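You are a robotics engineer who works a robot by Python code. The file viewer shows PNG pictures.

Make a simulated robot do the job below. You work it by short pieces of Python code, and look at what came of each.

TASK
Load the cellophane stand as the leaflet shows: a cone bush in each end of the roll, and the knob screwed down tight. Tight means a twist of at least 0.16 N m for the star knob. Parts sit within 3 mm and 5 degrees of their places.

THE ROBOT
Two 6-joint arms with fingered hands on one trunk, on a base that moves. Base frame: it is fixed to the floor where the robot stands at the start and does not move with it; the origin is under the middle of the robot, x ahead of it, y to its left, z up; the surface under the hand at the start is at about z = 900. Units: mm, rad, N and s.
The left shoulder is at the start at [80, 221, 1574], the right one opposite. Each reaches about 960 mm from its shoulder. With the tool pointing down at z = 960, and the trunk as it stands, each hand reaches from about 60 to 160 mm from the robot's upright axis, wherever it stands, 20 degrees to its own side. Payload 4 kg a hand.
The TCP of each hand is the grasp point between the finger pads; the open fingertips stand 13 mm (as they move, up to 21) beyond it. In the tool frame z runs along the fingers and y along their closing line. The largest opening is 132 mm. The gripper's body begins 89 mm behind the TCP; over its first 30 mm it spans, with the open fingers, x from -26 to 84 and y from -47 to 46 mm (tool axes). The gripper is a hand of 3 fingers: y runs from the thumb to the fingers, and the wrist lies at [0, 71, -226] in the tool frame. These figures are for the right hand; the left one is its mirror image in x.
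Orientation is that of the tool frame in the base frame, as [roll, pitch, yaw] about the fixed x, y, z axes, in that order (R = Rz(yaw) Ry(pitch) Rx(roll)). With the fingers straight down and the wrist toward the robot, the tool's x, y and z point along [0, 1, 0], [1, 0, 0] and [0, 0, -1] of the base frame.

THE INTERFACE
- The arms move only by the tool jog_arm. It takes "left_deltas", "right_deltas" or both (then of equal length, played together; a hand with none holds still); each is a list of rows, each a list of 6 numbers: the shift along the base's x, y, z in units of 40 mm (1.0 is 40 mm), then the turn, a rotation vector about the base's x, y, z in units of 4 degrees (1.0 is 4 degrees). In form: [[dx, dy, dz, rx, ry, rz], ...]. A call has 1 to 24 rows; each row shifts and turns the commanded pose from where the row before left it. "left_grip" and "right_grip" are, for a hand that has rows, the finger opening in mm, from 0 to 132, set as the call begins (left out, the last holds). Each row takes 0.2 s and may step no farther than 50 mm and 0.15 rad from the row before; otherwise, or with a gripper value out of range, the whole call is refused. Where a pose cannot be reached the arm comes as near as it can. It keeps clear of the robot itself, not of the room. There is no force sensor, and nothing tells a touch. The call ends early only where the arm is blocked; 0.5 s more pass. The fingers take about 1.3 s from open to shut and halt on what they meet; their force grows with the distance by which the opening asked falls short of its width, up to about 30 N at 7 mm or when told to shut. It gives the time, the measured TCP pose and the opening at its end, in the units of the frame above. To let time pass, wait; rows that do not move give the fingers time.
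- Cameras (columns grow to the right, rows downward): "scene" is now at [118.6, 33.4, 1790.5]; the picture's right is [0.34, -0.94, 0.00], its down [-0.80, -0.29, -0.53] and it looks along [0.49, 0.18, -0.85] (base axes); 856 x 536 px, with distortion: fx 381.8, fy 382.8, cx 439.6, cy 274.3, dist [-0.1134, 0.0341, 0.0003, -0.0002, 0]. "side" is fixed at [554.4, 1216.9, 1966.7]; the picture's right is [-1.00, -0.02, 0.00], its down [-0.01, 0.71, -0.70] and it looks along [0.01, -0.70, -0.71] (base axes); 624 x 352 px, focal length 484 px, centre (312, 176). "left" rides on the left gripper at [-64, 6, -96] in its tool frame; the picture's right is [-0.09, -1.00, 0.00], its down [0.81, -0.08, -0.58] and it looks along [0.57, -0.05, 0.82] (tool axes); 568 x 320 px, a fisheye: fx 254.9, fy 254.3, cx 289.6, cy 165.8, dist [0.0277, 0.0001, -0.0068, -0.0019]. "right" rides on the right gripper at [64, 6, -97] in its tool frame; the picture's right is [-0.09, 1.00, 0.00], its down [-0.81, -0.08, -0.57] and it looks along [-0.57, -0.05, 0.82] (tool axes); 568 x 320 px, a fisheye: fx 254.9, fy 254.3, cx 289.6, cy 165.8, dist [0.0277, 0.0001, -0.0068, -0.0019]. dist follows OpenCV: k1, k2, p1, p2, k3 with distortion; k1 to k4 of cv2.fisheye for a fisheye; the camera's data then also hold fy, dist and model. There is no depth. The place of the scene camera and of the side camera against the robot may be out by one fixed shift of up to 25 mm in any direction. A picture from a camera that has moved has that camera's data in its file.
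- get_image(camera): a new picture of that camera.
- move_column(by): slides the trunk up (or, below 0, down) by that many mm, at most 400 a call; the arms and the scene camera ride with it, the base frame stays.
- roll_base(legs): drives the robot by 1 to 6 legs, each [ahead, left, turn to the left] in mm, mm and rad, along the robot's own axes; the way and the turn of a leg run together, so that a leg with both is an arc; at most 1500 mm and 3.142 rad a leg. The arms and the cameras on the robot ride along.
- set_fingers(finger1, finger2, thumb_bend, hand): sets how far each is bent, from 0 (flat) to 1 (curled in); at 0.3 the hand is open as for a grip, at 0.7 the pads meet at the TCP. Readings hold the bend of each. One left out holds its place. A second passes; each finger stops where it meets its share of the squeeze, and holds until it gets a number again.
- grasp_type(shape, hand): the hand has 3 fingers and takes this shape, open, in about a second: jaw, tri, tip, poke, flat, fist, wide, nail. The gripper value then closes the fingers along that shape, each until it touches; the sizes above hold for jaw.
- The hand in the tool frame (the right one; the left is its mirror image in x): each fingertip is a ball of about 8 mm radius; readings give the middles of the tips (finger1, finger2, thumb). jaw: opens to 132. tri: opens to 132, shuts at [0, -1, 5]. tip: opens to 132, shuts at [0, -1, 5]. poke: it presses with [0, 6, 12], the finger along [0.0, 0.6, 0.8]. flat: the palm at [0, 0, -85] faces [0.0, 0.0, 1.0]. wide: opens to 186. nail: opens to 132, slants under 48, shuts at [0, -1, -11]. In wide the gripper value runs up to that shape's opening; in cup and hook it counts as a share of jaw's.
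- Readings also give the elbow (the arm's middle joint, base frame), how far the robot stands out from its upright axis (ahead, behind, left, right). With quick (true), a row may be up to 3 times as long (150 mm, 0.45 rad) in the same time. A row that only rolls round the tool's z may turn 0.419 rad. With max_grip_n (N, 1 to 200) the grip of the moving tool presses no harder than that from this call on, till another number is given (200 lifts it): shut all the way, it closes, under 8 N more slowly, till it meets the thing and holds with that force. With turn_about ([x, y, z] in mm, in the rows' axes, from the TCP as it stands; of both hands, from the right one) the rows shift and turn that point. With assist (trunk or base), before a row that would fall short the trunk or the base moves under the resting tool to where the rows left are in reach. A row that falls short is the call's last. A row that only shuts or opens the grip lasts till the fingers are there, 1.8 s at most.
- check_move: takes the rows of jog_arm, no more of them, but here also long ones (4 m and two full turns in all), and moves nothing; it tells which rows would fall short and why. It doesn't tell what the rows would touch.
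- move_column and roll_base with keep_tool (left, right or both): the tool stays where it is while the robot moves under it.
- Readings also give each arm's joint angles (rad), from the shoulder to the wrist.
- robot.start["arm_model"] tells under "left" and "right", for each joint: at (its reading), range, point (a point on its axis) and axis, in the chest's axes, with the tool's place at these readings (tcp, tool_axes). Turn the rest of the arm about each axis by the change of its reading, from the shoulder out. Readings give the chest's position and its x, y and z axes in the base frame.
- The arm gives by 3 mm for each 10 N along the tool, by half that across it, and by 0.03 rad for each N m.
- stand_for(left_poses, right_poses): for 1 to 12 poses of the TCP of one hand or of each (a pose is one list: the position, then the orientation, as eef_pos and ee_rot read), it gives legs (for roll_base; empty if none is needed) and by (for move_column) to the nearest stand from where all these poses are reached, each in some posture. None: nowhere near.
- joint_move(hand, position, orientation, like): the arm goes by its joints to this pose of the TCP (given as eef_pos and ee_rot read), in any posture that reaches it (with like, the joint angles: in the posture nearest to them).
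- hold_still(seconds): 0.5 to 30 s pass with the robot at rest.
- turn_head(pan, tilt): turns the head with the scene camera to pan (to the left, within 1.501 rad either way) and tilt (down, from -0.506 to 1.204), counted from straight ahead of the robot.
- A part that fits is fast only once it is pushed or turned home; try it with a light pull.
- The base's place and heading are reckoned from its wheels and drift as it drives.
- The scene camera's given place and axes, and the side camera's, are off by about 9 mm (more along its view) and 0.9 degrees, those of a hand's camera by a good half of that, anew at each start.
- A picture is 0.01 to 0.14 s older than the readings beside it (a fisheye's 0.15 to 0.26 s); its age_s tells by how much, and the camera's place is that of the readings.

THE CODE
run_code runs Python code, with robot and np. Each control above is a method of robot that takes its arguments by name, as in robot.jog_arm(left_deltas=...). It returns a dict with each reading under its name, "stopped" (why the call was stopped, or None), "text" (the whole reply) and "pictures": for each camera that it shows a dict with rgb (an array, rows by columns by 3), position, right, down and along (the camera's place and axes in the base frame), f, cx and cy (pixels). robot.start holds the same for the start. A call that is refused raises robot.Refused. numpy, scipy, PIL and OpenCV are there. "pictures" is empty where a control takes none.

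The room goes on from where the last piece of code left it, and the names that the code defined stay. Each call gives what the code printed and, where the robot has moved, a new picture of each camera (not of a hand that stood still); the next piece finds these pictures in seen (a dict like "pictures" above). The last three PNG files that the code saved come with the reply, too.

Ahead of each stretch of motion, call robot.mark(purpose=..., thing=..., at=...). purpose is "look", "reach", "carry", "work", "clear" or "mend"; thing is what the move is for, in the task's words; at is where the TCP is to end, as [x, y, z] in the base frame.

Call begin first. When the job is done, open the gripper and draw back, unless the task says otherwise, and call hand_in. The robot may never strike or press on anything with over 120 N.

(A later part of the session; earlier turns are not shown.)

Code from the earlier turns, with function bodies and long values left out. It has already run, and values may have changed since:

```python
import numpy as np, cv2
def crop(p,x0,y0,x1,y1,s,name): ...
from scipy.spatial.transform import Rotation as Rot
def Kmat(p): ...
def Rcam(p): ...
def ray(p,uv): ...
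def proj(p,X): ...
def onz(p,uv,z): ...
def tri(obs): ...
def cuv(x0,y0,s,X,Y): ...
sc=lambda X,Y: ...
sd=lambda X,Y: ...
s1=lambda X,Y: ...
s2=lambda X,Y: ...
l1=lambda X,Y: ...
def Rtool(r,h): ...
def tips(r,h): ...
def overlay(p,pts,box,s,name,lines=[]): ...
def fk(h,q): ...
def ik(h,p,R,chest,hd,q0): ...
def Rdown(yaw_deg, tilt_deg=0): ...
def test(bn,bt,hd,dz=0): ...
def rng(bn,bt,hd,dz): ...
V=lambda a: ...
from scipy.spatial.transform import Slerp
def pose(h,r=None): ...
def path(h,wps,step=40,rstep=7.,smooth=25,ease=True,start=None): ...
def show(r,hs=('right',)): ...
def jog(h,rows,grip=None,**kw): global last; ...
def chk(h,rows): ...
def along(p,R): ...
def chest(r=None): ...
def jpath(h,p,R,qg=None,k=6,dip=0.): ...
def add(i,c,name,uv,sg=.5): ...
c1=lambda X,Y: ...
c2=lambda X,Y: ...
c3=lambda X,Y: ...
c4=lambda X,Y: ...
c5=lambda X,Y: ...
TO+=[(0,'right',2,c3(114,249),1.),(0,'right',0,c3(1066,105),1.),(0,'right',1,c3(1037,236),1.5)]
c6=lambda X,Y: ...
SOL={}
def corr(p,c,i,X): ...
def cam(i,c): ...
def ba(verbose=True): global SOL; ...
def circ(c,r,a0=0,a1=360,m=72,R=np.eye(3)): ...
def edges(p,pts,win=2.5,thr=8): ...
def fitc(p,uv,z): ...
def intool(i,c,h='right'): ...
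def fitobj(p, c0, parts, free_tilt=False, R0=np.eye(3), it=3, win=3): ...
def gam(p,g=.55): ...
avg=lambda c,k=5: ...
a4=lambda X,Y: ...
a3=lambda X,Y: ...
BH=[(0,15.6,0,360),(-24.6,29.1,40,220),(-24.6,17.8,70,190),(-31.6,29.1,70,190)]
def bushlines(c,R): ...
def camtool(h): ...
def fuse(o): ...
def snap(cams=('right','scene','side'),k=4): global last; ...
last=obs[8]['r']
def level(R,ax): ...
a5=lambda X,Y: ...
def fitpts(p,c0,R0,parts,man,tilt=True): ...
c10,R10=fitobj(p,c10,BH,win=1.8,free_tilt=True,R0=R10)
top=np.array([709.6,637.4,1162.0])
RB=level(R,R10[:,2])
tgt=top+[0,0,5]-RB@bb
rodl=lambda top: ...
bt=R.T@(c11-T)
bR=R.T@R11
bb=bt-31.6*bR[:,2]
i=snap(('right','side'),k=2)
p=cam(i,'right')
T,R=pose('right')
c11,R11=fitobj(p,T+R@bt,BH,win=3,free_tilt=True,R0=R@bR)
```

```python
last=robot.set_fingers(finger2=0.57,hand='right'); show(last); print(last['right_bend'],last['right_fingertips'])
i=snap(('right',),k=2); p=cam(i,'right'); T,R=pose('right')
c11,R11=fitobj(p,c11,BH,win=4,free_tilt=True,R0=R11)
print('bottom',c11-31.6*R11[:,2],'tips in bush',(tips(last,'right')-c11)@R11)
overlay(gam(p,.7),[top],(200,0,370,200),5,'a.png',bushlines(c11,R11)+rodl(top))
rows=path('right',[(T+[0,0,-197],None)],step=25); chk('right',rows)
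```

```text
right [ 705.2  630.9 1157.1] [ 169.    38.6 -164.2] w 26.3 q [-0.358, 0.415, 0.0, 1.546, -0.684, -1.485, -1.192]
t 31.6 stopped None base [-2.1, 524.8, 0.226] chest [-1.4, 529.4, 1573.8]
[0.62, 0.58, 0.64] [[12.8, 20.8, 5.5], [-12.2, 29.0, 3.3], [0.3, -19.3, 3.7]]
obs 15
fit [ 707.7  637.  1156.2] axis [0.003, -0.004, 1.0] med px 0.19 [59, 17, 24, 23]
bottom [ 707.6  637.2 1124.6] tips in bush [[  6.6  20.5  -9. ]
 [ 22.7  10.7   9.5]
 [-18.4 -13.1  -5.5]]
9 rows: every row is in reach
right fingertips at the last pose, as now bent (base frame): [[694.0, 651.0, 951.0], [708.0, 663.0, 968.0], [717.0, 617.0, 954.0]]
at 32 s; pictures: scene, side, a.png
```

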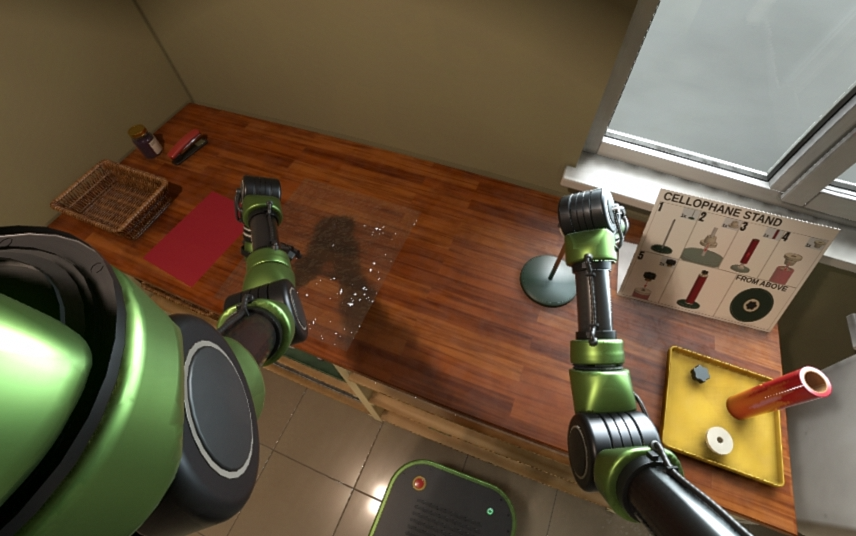

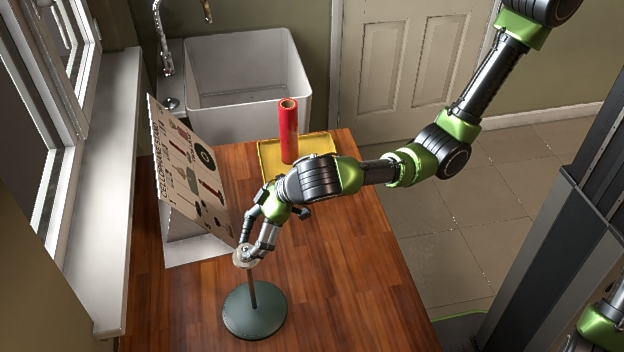

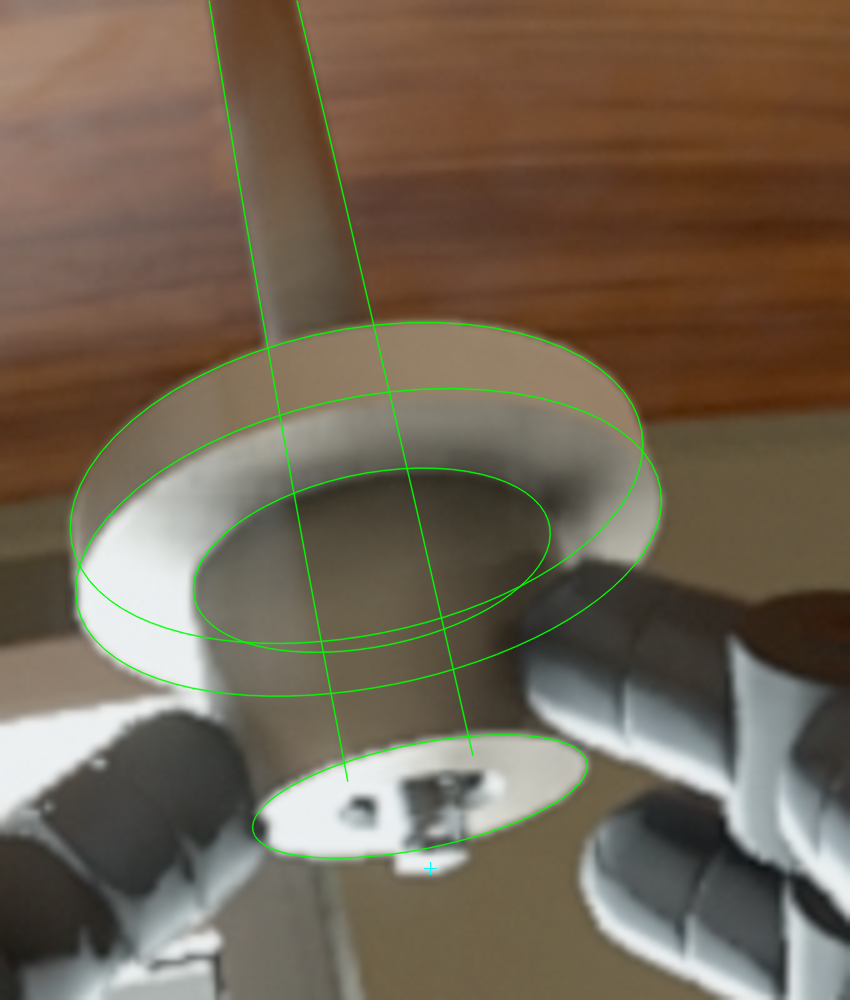

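```python
bt=R.T@(c11-T); bR=R.T@R11
jog('right',rows)
i=snap(k=2); p=cam(i,'right'); T,R=pose('right')
c11,R11=fitobj(p,T+R@bt,BH,win=5,free_tilt=True,R0=R@bR)
print('bottom',c11-31.6*R11[:,2],'tips in bush',(tips(last,'right')-c11)@R11)
overlay(gam(p,.7),[np.r_[top[:2],916]],(120,0,440,240),4,'a.png',bushlines(c11,R11)+[circ(np.r_[top[:2],916],72),circ(np.r_[top[:2],912],79)])
```

```text
right [705.7 633.4 960. ] [ 169.1   38.7 -164.1] w 26.2 q [-0.36, 0.419, 0.0, 0.958, -0.813, -1.051, -0.777]
t 34.0 stopped None base [-2.1, 524.8, 0.226] chest [0.6, 529.4, 1574.6]
obs 16
fit [708.8 637.7 959. ] axis [0.005, -0.004, 1.0] med px 0.22 [55, 30, 12, 23]
bottom [708.6 637.8 927.4] tips in bush [[  5.4  21.   -8.4]
 [ 23.7  12.3   8.8]
 [-18.7 -12.2  -5.1]]
at 34 s; pictures: scene, right, side, a.png
```

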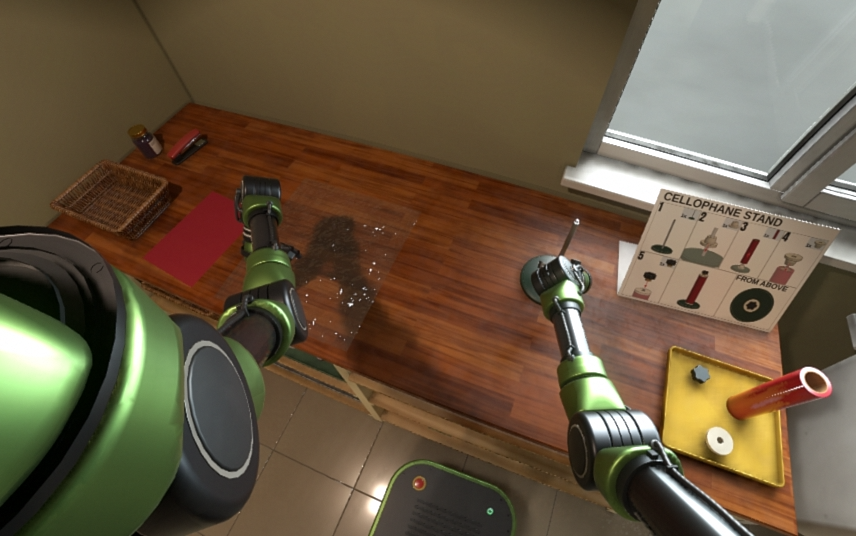

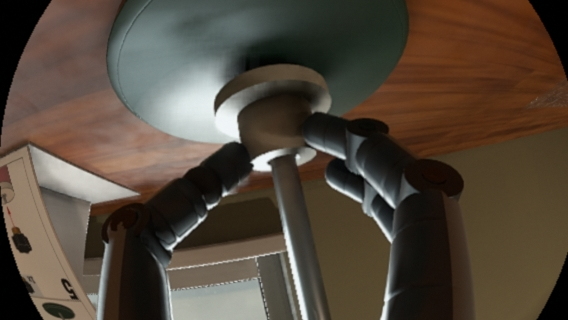

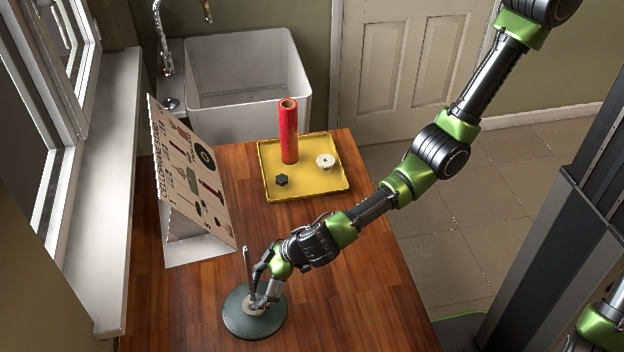

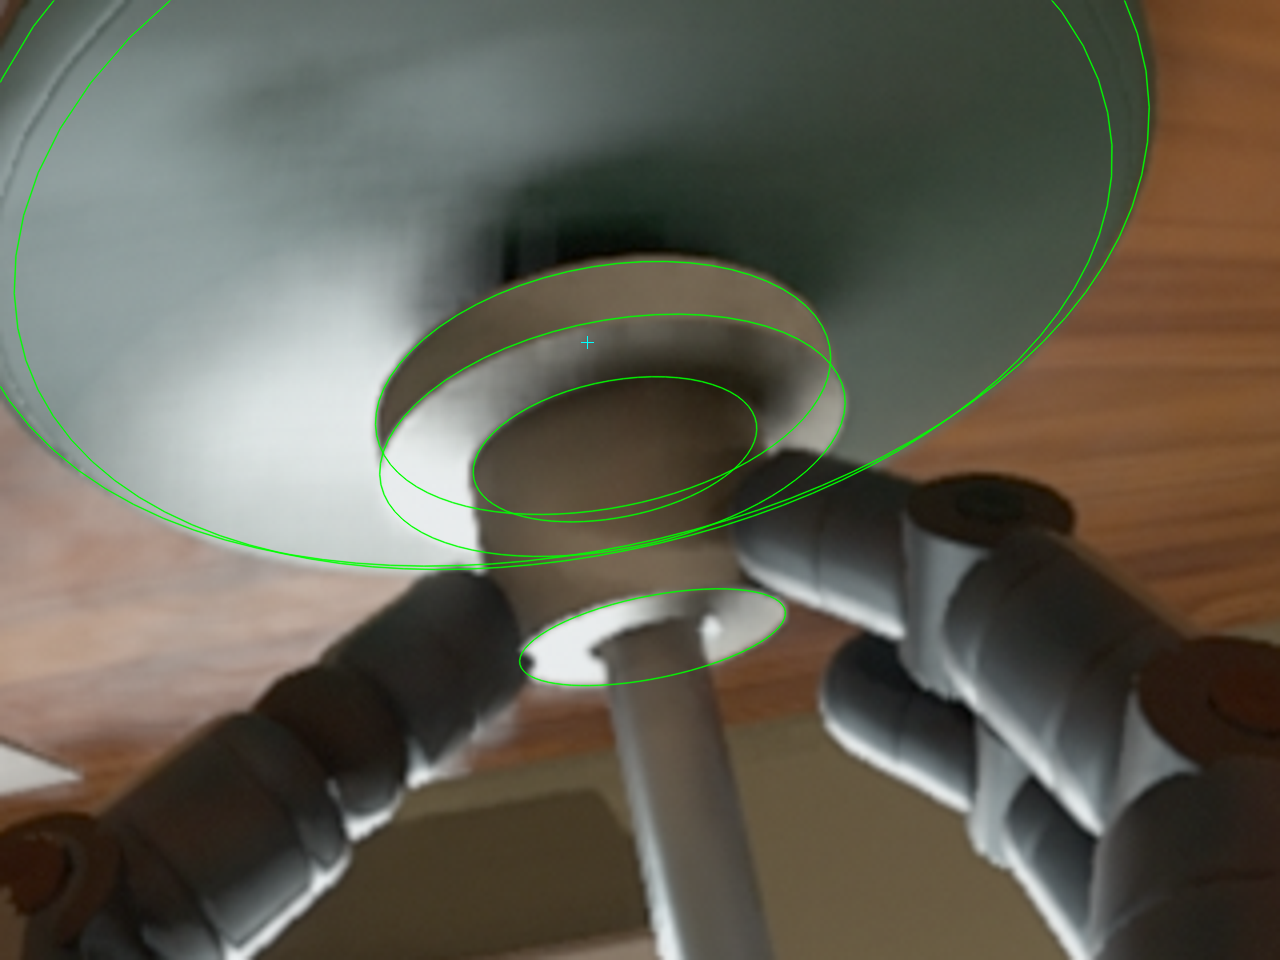

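```python
jog('right',[[0,0,-7/40,0,0,0],[0,0,-4/40,0,0,0]])
i=snap(('right',),k=2); p=cam(i,'right'); T,R=pose('right')
c11,R11=fitobj(p,T+R@bt,BH,win=4,free_tilt=True,R0=R@bR); print('bottom',c11-31.6*R11[:,2])
robot.mark(purpose='clear',thing='lower cone bush',at=list(T+[-70,-20,50]))
jog('right',[[0]*6],grip=84)
i=snap(k=2); p=cam(i,'right')
c12,R12=fitobj(p,c11,BH,win=6,free_tilt=True,R0=R11); print('bottom',c12-31.6*R12[:,2])
overlay(gam(p,.7),[np.r_[top[:2],916]],(120,0,440,240),4,'a.png',bushlines(c12,R12)+[circ(np.r_[top[:2],916],72),circ(np.r_[top[:2],912],79)])
```

```text
right [705.6 631.4 950.5] [ 169.1   38.8 -164.2] w 26.2 q [-0.36, 0.436, 0.0, 0.899, -0.831, -1.021, -0.74]
t 34.8 stopped None base [-2.1, 524.8, 0.226] chest [-1.6, 528.8, 1573.8]
obs 17
fit [707.6 636.6 949.4] axis [-0.004, -0.004, 1.0] med px 0.21 [57, 23, 12, 22]
bottom [707.7 636.8 917.8]
right [708.1 633.6 948.6] [ 169.1   38.8 -164. ] w 86.4 q [-0.36, 0.442, 0.0, 0.888, -0.833, -1.016, -0.735]
t 36.3 stopped None base [-2.1, 524.9, 0.226] chest [2.8, 530.4, 1573.8]
obs 18
fit [709.3 636.8 949.7] axis [-0.009, -0.0, 1.0] med px 0.25 [61, 28, 13, 18]
bottom [709.6 636.8 918.1]
at 36 s; pictures: scene, right, side, a.png
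```

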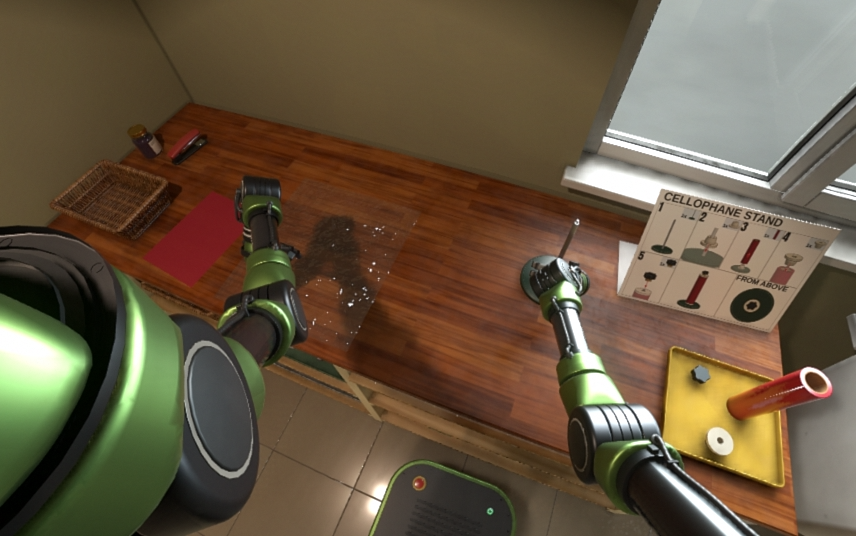

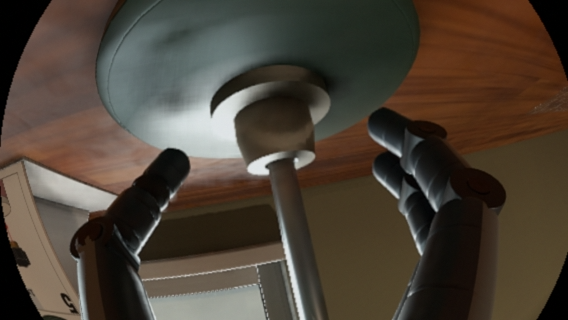

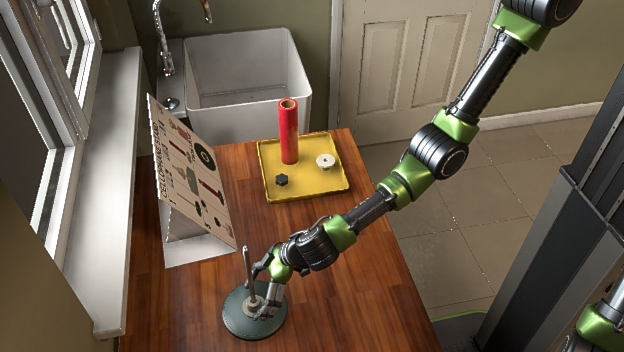

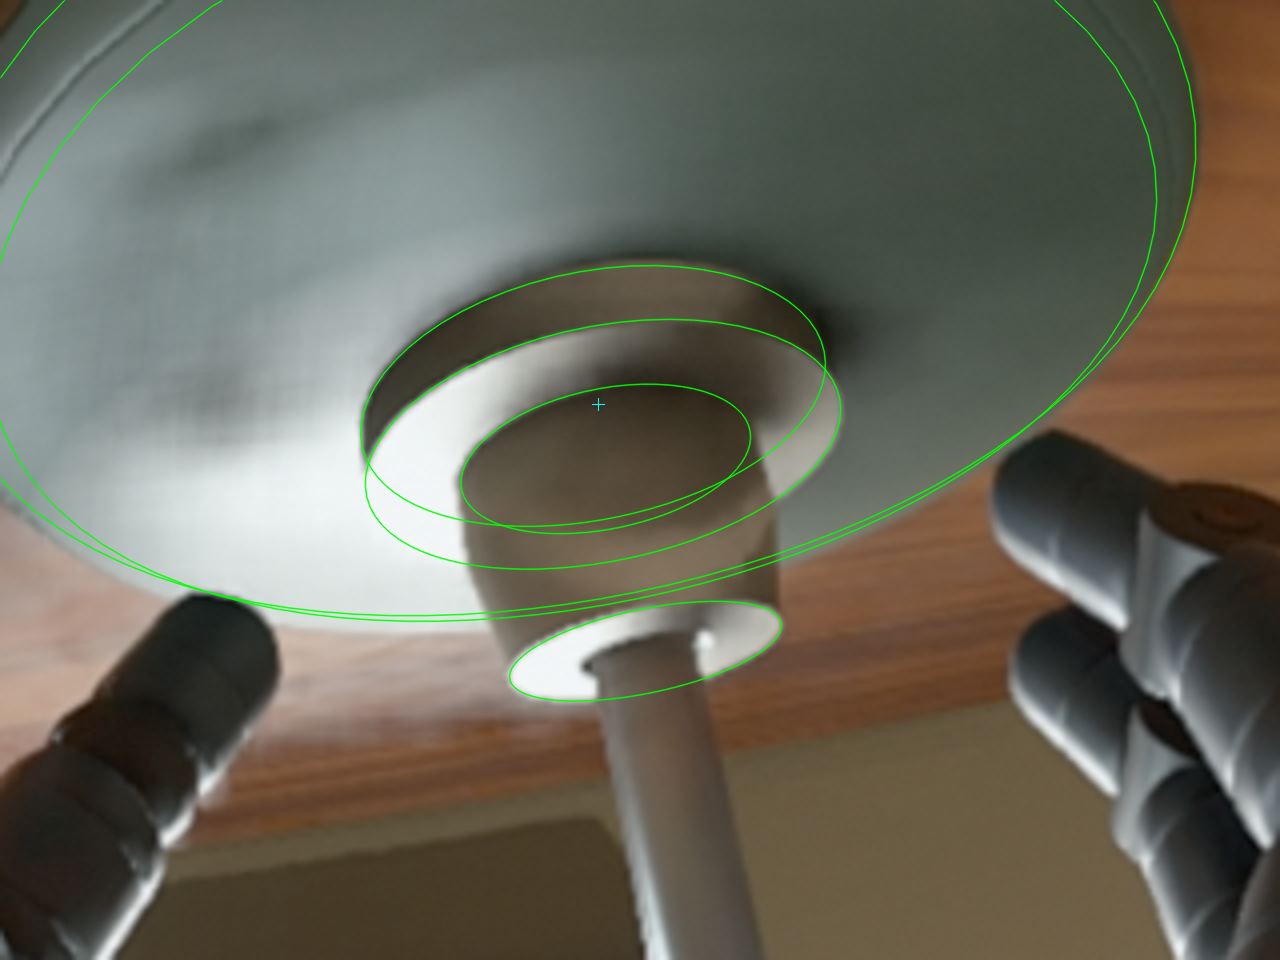

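```python
import inspect
def resample(rows,m):
    A=np.array(rows); Pk=np.r_[[np.zeros(3)],np.cumsum(A[:,:3],0)]; Rk=[Rot.identity()]
    for a in A: Rk.append(Rot.from_rotvec(np.radians(4*a[3:]))*Rk[-1])
    s=np.linspace(0,len(A),m+1); Pn=np.c_[[np.interp(s,np.arange(len(Pk)),Pk[:,k]) for k in range(3)]].T; Rn=Slerp(np.arange(len(Pk)),Rot.concatenate(Rk))(s)
    return [list(map(float,np.r_[Pn[i+1]-Pn[i],np.degrees((Rn[i+1]*Rn[i].inv()).as_rotvec())/4])) for i in range(m)]
rodxy=np.array([708.7,637.0,0]); rt=SOL['rt']
T,R=pose('right')
RR=Rdown(205)
rr=path('right',[(T+[-80,-28,60],R),(np.array([590,400,1140.]),Rdown(200,18)),(rt+[-8,25,62],RR),(rt+[0,0,40],RR)],step=42,smooth=30)
RL=Rdown(-15,-25)@Rot.from_euler('x',-8,degrees=True).as_matrix()
uo=np.array([np.cos(np.radians(165)),np.sin(np.radians(165)),0])
FL=np.array([[-12,15,5],[12,15,5],[0,-16,4]])@RL.T; print(FL)
pL=rodxy+59*uo; pL[2]=918+8-FL[:,2].min(); print(pL)
w=jpath('left',pL+12*uo+[0,0,22],RL,qg=[-.3,.6,0,.9,-.8,-1,-1.5],k=4,dip=.05)
for p,R_ in w: print(p)
w=[(np.r_[p[:2],max(p[2],zz)],R_) for (p,R_),zz in zip(w,(990,990,985,0))]
rl=path('left',w,step=42,rstep=7.5,smooth=30)
m=max(len(rr),len(rl)); print(len(rr),len(rl)); rr=resample(rr,m); rl=resample(rl,m)
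print(robot.check_move(left_deltas=rl,right_deltas=rr)['text'])
ch,C=chest(); print(np.round(ik('left',pL,RL,ch,.226,[-.3,.6,0,.9,-.8,-1,-1.5])[0],2).tolist())
```

```text
[[-13.4 -12.5  -7.7]
 [  7.6 -18.1   2.5]
 [  6.5  14.1  -5.6]]
[651.7 652.3 933.7]
[ 440.5 1133.8  968.5]
[ 560.1 1007.9  960. ]
[630.3 841.  956.6]
[640.1 655.4 955.7]
17 19
every row is in reach
left fingertips at the last pose, as now bent (base frame): [[607.0, 586.0, 957.0], [628.0, 580.0, 967.0], [664.0, 724.0, 944.0]]
right fingertips at the last pose, as now bent (base frame): [[610.0, 135.0, 1162.0], [631.0, 147.0, 1161.0], [663.0, 50.0, 1162.0]]
[-0.45, 0.48, 0.0, 0.85, -0.66, -1.0, -1.21]
at 36 s; pictures: scene, side
```

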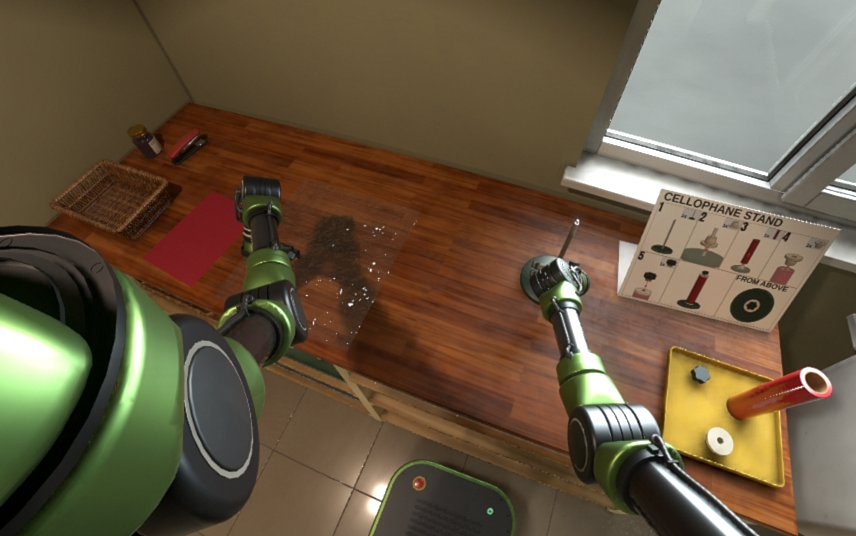

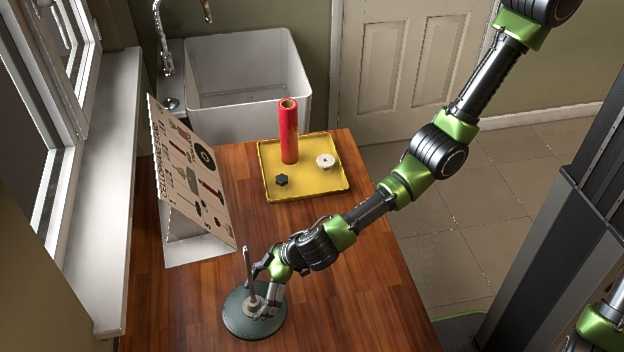

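```python
robot.mark(purpose='reach',thing='cellophane roll (left hand: base of the stand, to steady it)',at=list(rt-[0,0,30]))
last=robot.jog_arm(left_deltas=rl,right_deltas=rr,left_grip=14); show(last,('right','left'))
i=snap(('right','left','scene','side'),k=2); iL=i
p=cam(i,'right')
overlay(gam(p,.8),[],(140,0,440,240),4,'a.png',[circ(rt,29),circ(rt,19),circ(np.r_[rt[:2],905.6],29)])
p=cam(i,'left')
overlay(gam(p,.8),tips(last,'left'),(140,30,440,270),4,'b.png',bushlines(np.r_[rodxy[:2],949.6],np.eye(3))+[circ(np.r_[rodxy[:2],918],73)])
```

```text
right [ 640.3   93.6 1165.9] [-180.     0.3 -155.3] w 83.7 q [0.569, 0.449, 0.0, 1.653, -0.475, -1.566, -2.473]
left [640.2 652.2 952.5] [171.7 -25.  -14.6] w 14.5 q [-0.457, 0.408, 0.0, 1.047, -0.623, -1.091, -1.276]
t 41.5 stopped None base [-2.1, 524.8, 0.226] chest [1.5, 525.5, 1574.6]
obs 19
at 42 s; pictures: scene, right, left, side, a.png, b.png
```

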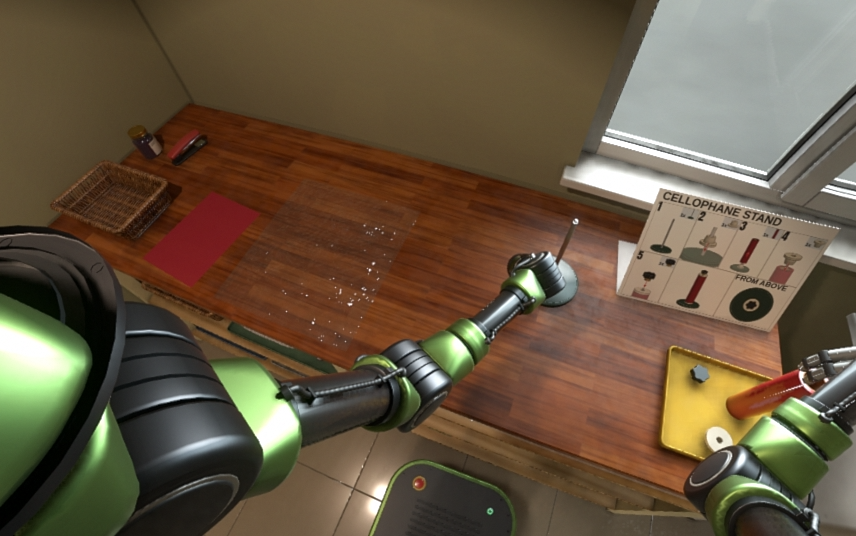

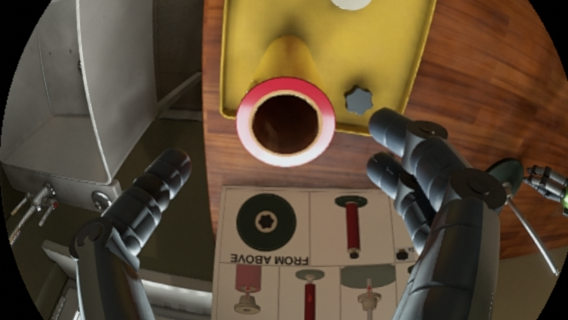

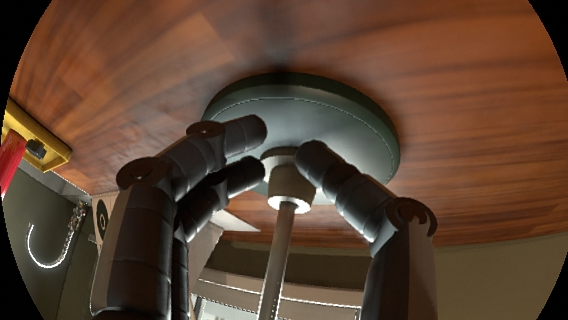

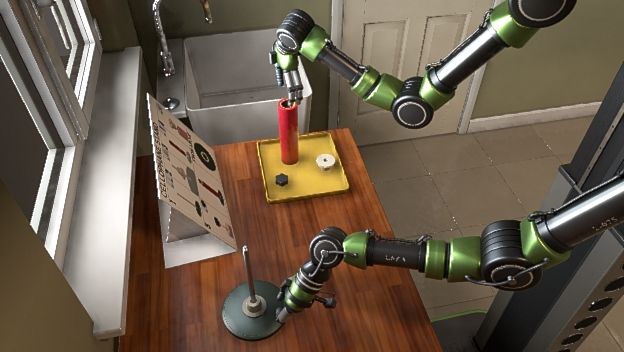

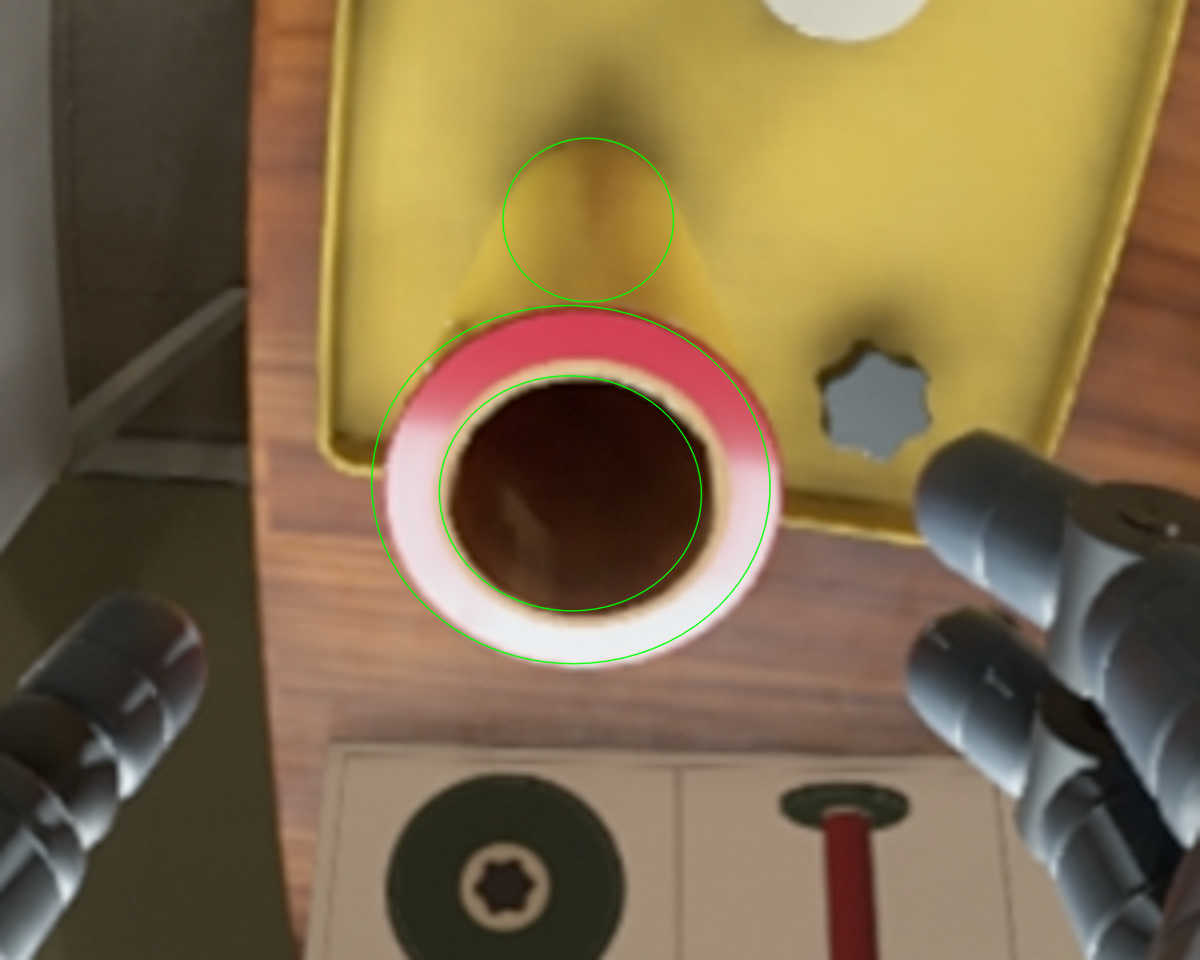

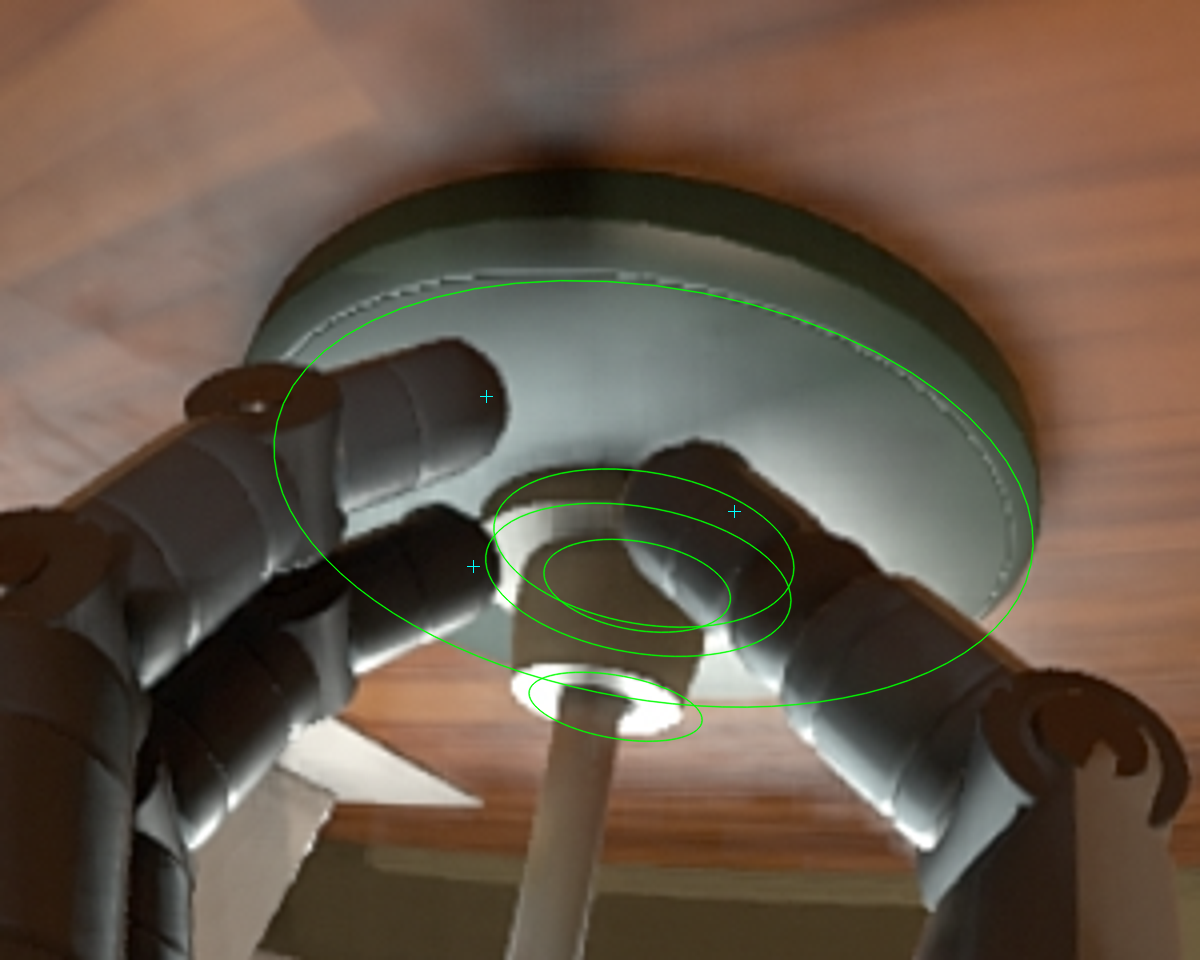

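```python
p=cam(iL,'right')
e=edges(p,circ(rt+[0,1.8,0],29),win=3); print(fitc(p,e,rt[2]))
e=edges(p,circ(rt+[0,1.8,0],19),win=2); print(fitc(p,e,rt[2]))
add(iL,'right','kn',cuv(140,0,4,877,404),.7)
cr,_=fitobj(p,rt+[0,1.8,0],[(0,28.9,0,360),(0,19,0,360)])
add(iL,'right','rt',proj(p,cr),1.)
lc=lambda X,Y:cuv(140,30,4,X,Y)
TO+=[(iL,'left',0,lc(447,398),1.),(iL,'left',1,lc(443,563),1.),(iL,'left',2,lc(688,504),1.)]
add(10,'right','top',a5(349,274),1.)
ba(False)
cr,_=fitobj(cam(iL,'right'),cr,[(0,28.9,0,360),(0,19,0,360)])
cb,_=fitobj(cam(iL,'left'),np.r_[rodxy[:2],949.6],[(0,15.6,0,360)],win=5)
```

```text
(array([641.1,  98.3,  28.8]), np.float64(0.10544830950854767))
(array([641.2,  98.3,  19.4]), np.float64(0.08408288467347447))
fit [ 640.4   98.2 1126.9] axis [0.0, 0.0, 1.0] med px 0.5 [70, 72]
cam_right [ 7.1 -1.2  3.3  0.4 -1.8  2.2] +- [0.7 0.5 0.6 3.6 4.  3.3]
cam_left [ 4.4  1.  -5.2  0.5 -0.5 -1.7] +- [0.7 0.8 1.9 5.8 5.3 5. ]
cam_scene [-12.9  -8.8  -0.2   4.6   3.8   8. ] +- [3.4 4.4 1.7 4.6 3.5 1.9]
cam_side [-12.4   8.2 -27.3  -2.5 -12.1 -12.4] +- [6.9 6.2 6.1 4.4 4.9 4.6]
odo [-5.1  6.  -9. ] +- [0.9 1.9 3.2]
b1 [497.1 213.3 937.4] +- [0.7 0.7 0.7]
b2 [526.6 135.5 937.5] +- [0.8 0.7 0.7]
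foot [708.8 637.5 915.5] +- [1.6 0.8 2.4]
kn [660.8 209.3 932.5] +- [1.  0.8 1.2]
rt [ 639.9   97.8 1127.7] +- [0.9 0.6 1.6]
tc [695.9 290.5 919.9] +- [2.4 1.3 2. ]
tc2 [514.1 -16.2 921.3] +- [1.5 2.4 2.8]
top [ 708.9  637.3 1162.5] +- [1.5 0.7 1.6]
fit [ 640.3   98.2 1127.1] axis [0.0, 0.0, 1.0] med px 0.5 [70, 72]
fit [706.5 639.4 950.3] axis [0.0, 0.0, 1.0] med px 0.19 [64]
at 42 s; pictures: none, as the robot has not moved
```

```python
cr=np.array([640.4,98.2,1127.])
pR=cr-1*RR[:,1]-[0,0,35]
rr=path('right',[(pR,RR)],step=22)
pl,Rl=pose('left'); tl=pL+[-2,2,-3.5]
rl=path('left',[(np.r_[tl[:2],pl[2]-6],RL),(tl,RL)],step=8,smooth=4); rl=resample(rl,len(rr))
last=robot.jog_arm(left_deltas=rl,right_deltas=rr); show(last,('right','left')); print('left target',tl)
i=snap(('right','left'),k=2)
c,_=fitobj(cam(i,'right'),cr,[(0,28.7,0,360),(0,19.3,0,360)],win=5); T,R=pose('right'); print(R.T@(c-T))
cb,_=fitobj(cam(i,'left'),cb,[(0,15.6,0,360)],win=8)
overlay(gam(cam(i,'right'),.8),tips(last,'right'),(120,60,460,320),3.5,'a.png',[circ(c,28.7),circ(c,19.3),circ(np.r_[c[:2],905.6],29)])
overlay(gam(cam(i,'left'),.8),tips(last,'left'),(140,30,440,270),4,'b.png',bushlines(cb,np.eye(3))+[circ(cb-[0,0,31.6],73)])
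```

```text
right [ 644.4   97.8 1090.4] [ 179.9    0.2 -154.8] w 83.7 q [0.559, 0.389, 0.0, 1.518, -0.483, -1.398, -2.382]
left [647.5 655.  932.3] [172.2 -24.5 -15.4] w 14.5 q [-0.45, 0.463, 0.0, 0.899, -0.654, -1.012, -1.23]
t 43.1 stopped None base [-2.1, 524.8, 0.226] chest [1.6, 525.3, 1574.6]
left target [649.7 654.3 930.2]
obs 20
fit [ 641.    97.4 1125.2] axis [0.0, 0.0, 1.0] med px 0.2 [72, 67]
[  2.7  -0.1 -34.9]
fit [707.  638.8 950.5] axis [0.0, 0.0, 1.0] med px 0.19 [64]
at 43 s; pictures: scene, right, left, side, a.png, b.png
```

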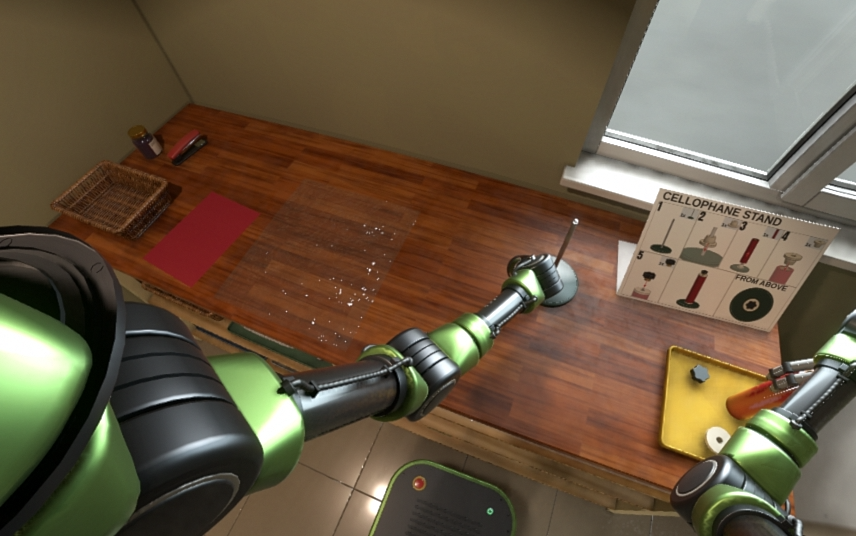

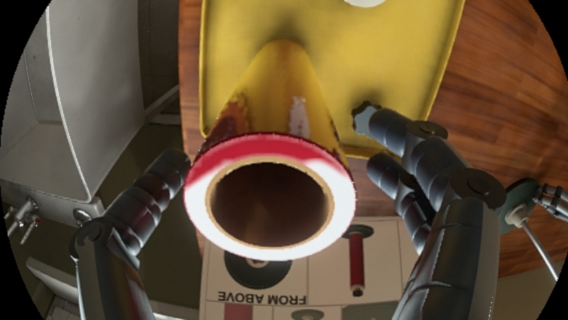

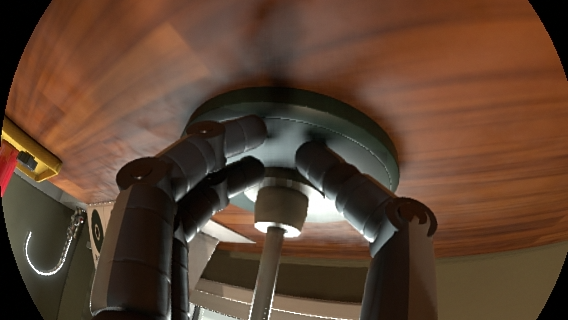

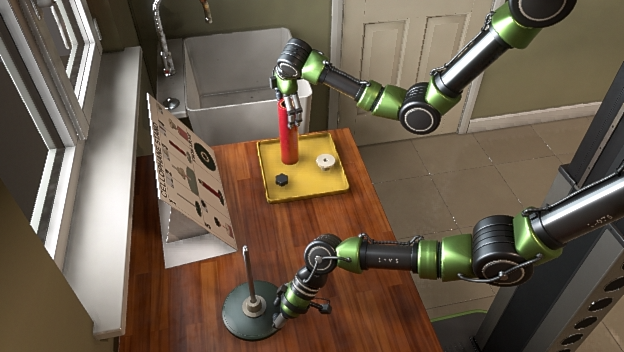

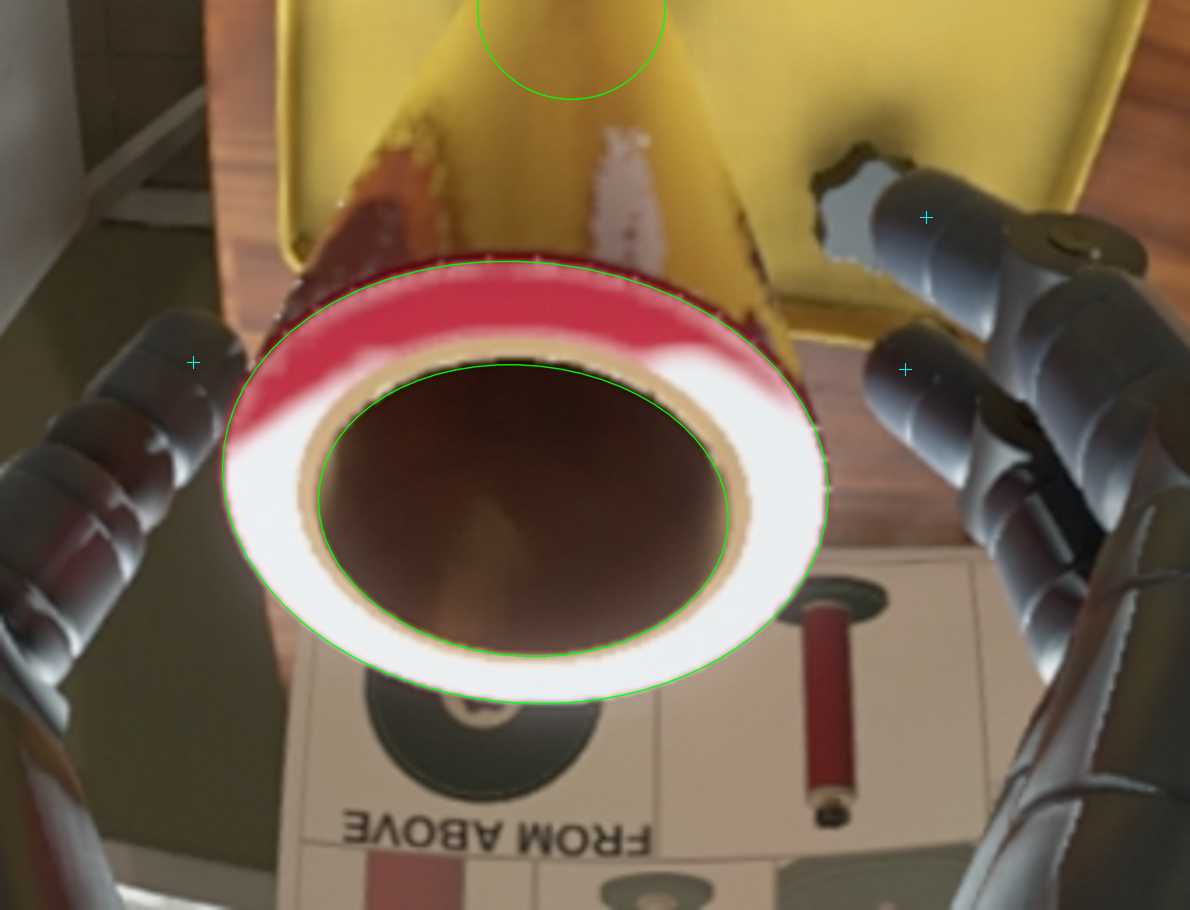

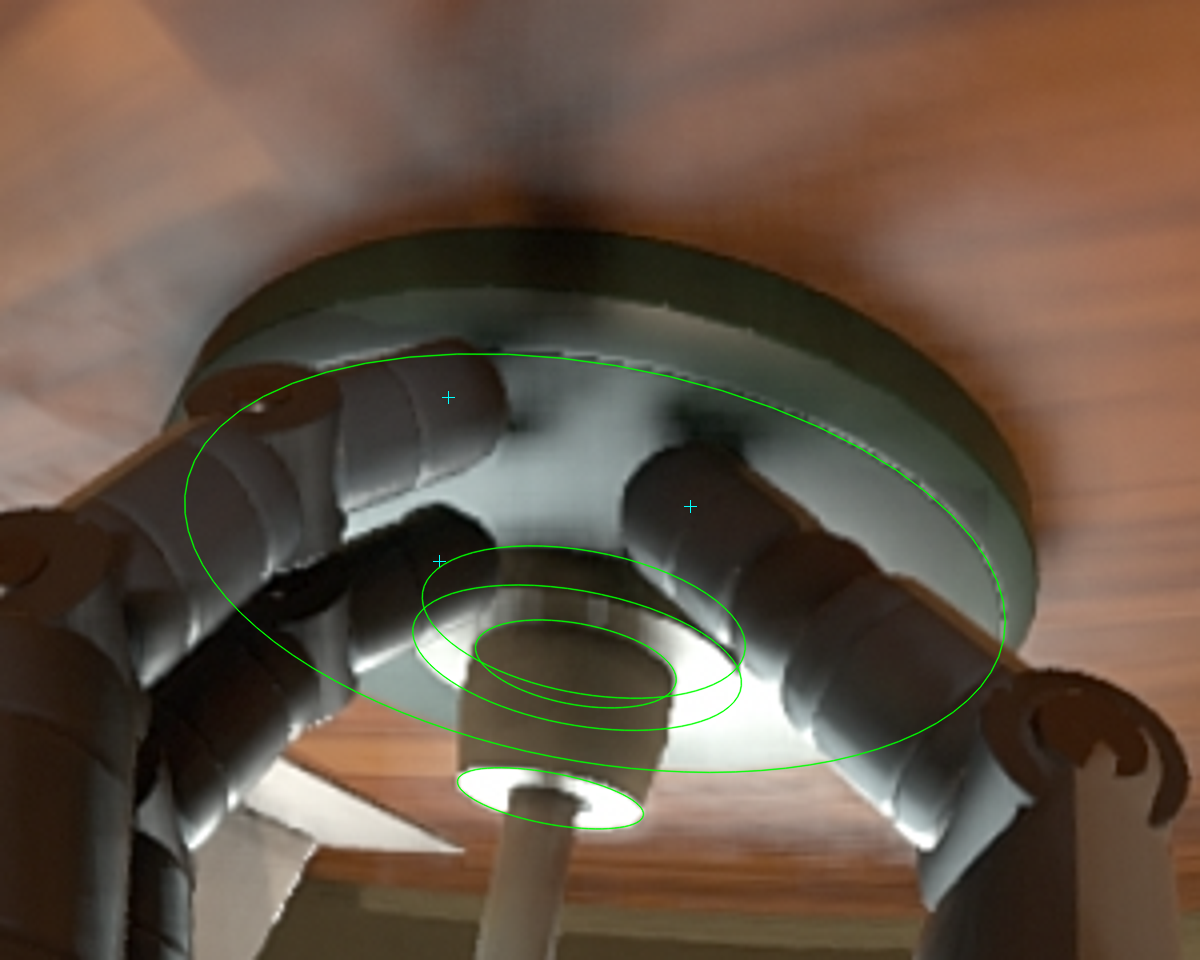

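```python
d=R@np.array([2.5,-1,0])
jog('right',[list(d/40)+[0,0,0],[0]*6,[0]*6,[0]*6],grip=0,max_grip_n=25)
T,R=pose('right')
robot.mark(purpose='carry',thing='cellophane roll',at=[709,637,1112])
jog('right',path('right',[(T+[0,0,55],None)],step=22))
i=snap(k=2); p=cam(i,'right'); T,R=pose('right')
c,_=fitobj(p,T+R@[0,1,-35],[(0,28.7,0,360),(0,19.3,0,360)],win=6); print(R.T@(c-T))
overlay(gam(p,.8),tips(last,'right'),(120,10,460,290),3.5,'a.png',[circ(c,28.7),circ(c,19.3),circ(c-[0,0,221],28.7)])
overlay(cam(i,'side'),[],(255,60,335,170),9,'b.png',[circ(c,28.7),circ(c-[0,0,221],28.7)])
```

```text
right [ 641.7   96.4 1090.8] [ 179.9    0.2 -154.8] w 53.6 q [0.562, 0.386, 0.0, 1.524, -0.482, -1.4, -2.388]
t 44.4 stopped None base [-2.1, 524.8, 0.226] chest [1.3, 525.1, 1574.6]
right [ 640.7   99.6 1147.9] [ 179.9    0.2 -154.8] w 50.5 q [0.56, 0.426, 0.0, 1.637, -0.475, -1.534, -2.457]
t 45.9 stopped None base [-2.1, 524.8, 0.226] chest [2.3, 525.6, 1574.1]
obs 21
fit [ 638.2  101.1 1183.8] axis [0.0, 0.0, 1.0] med px 0.27 [62, 61]
[  0.7   2.3 -35.8]
at 46 s; pictures: scene, right, side, a.png, b.png
```

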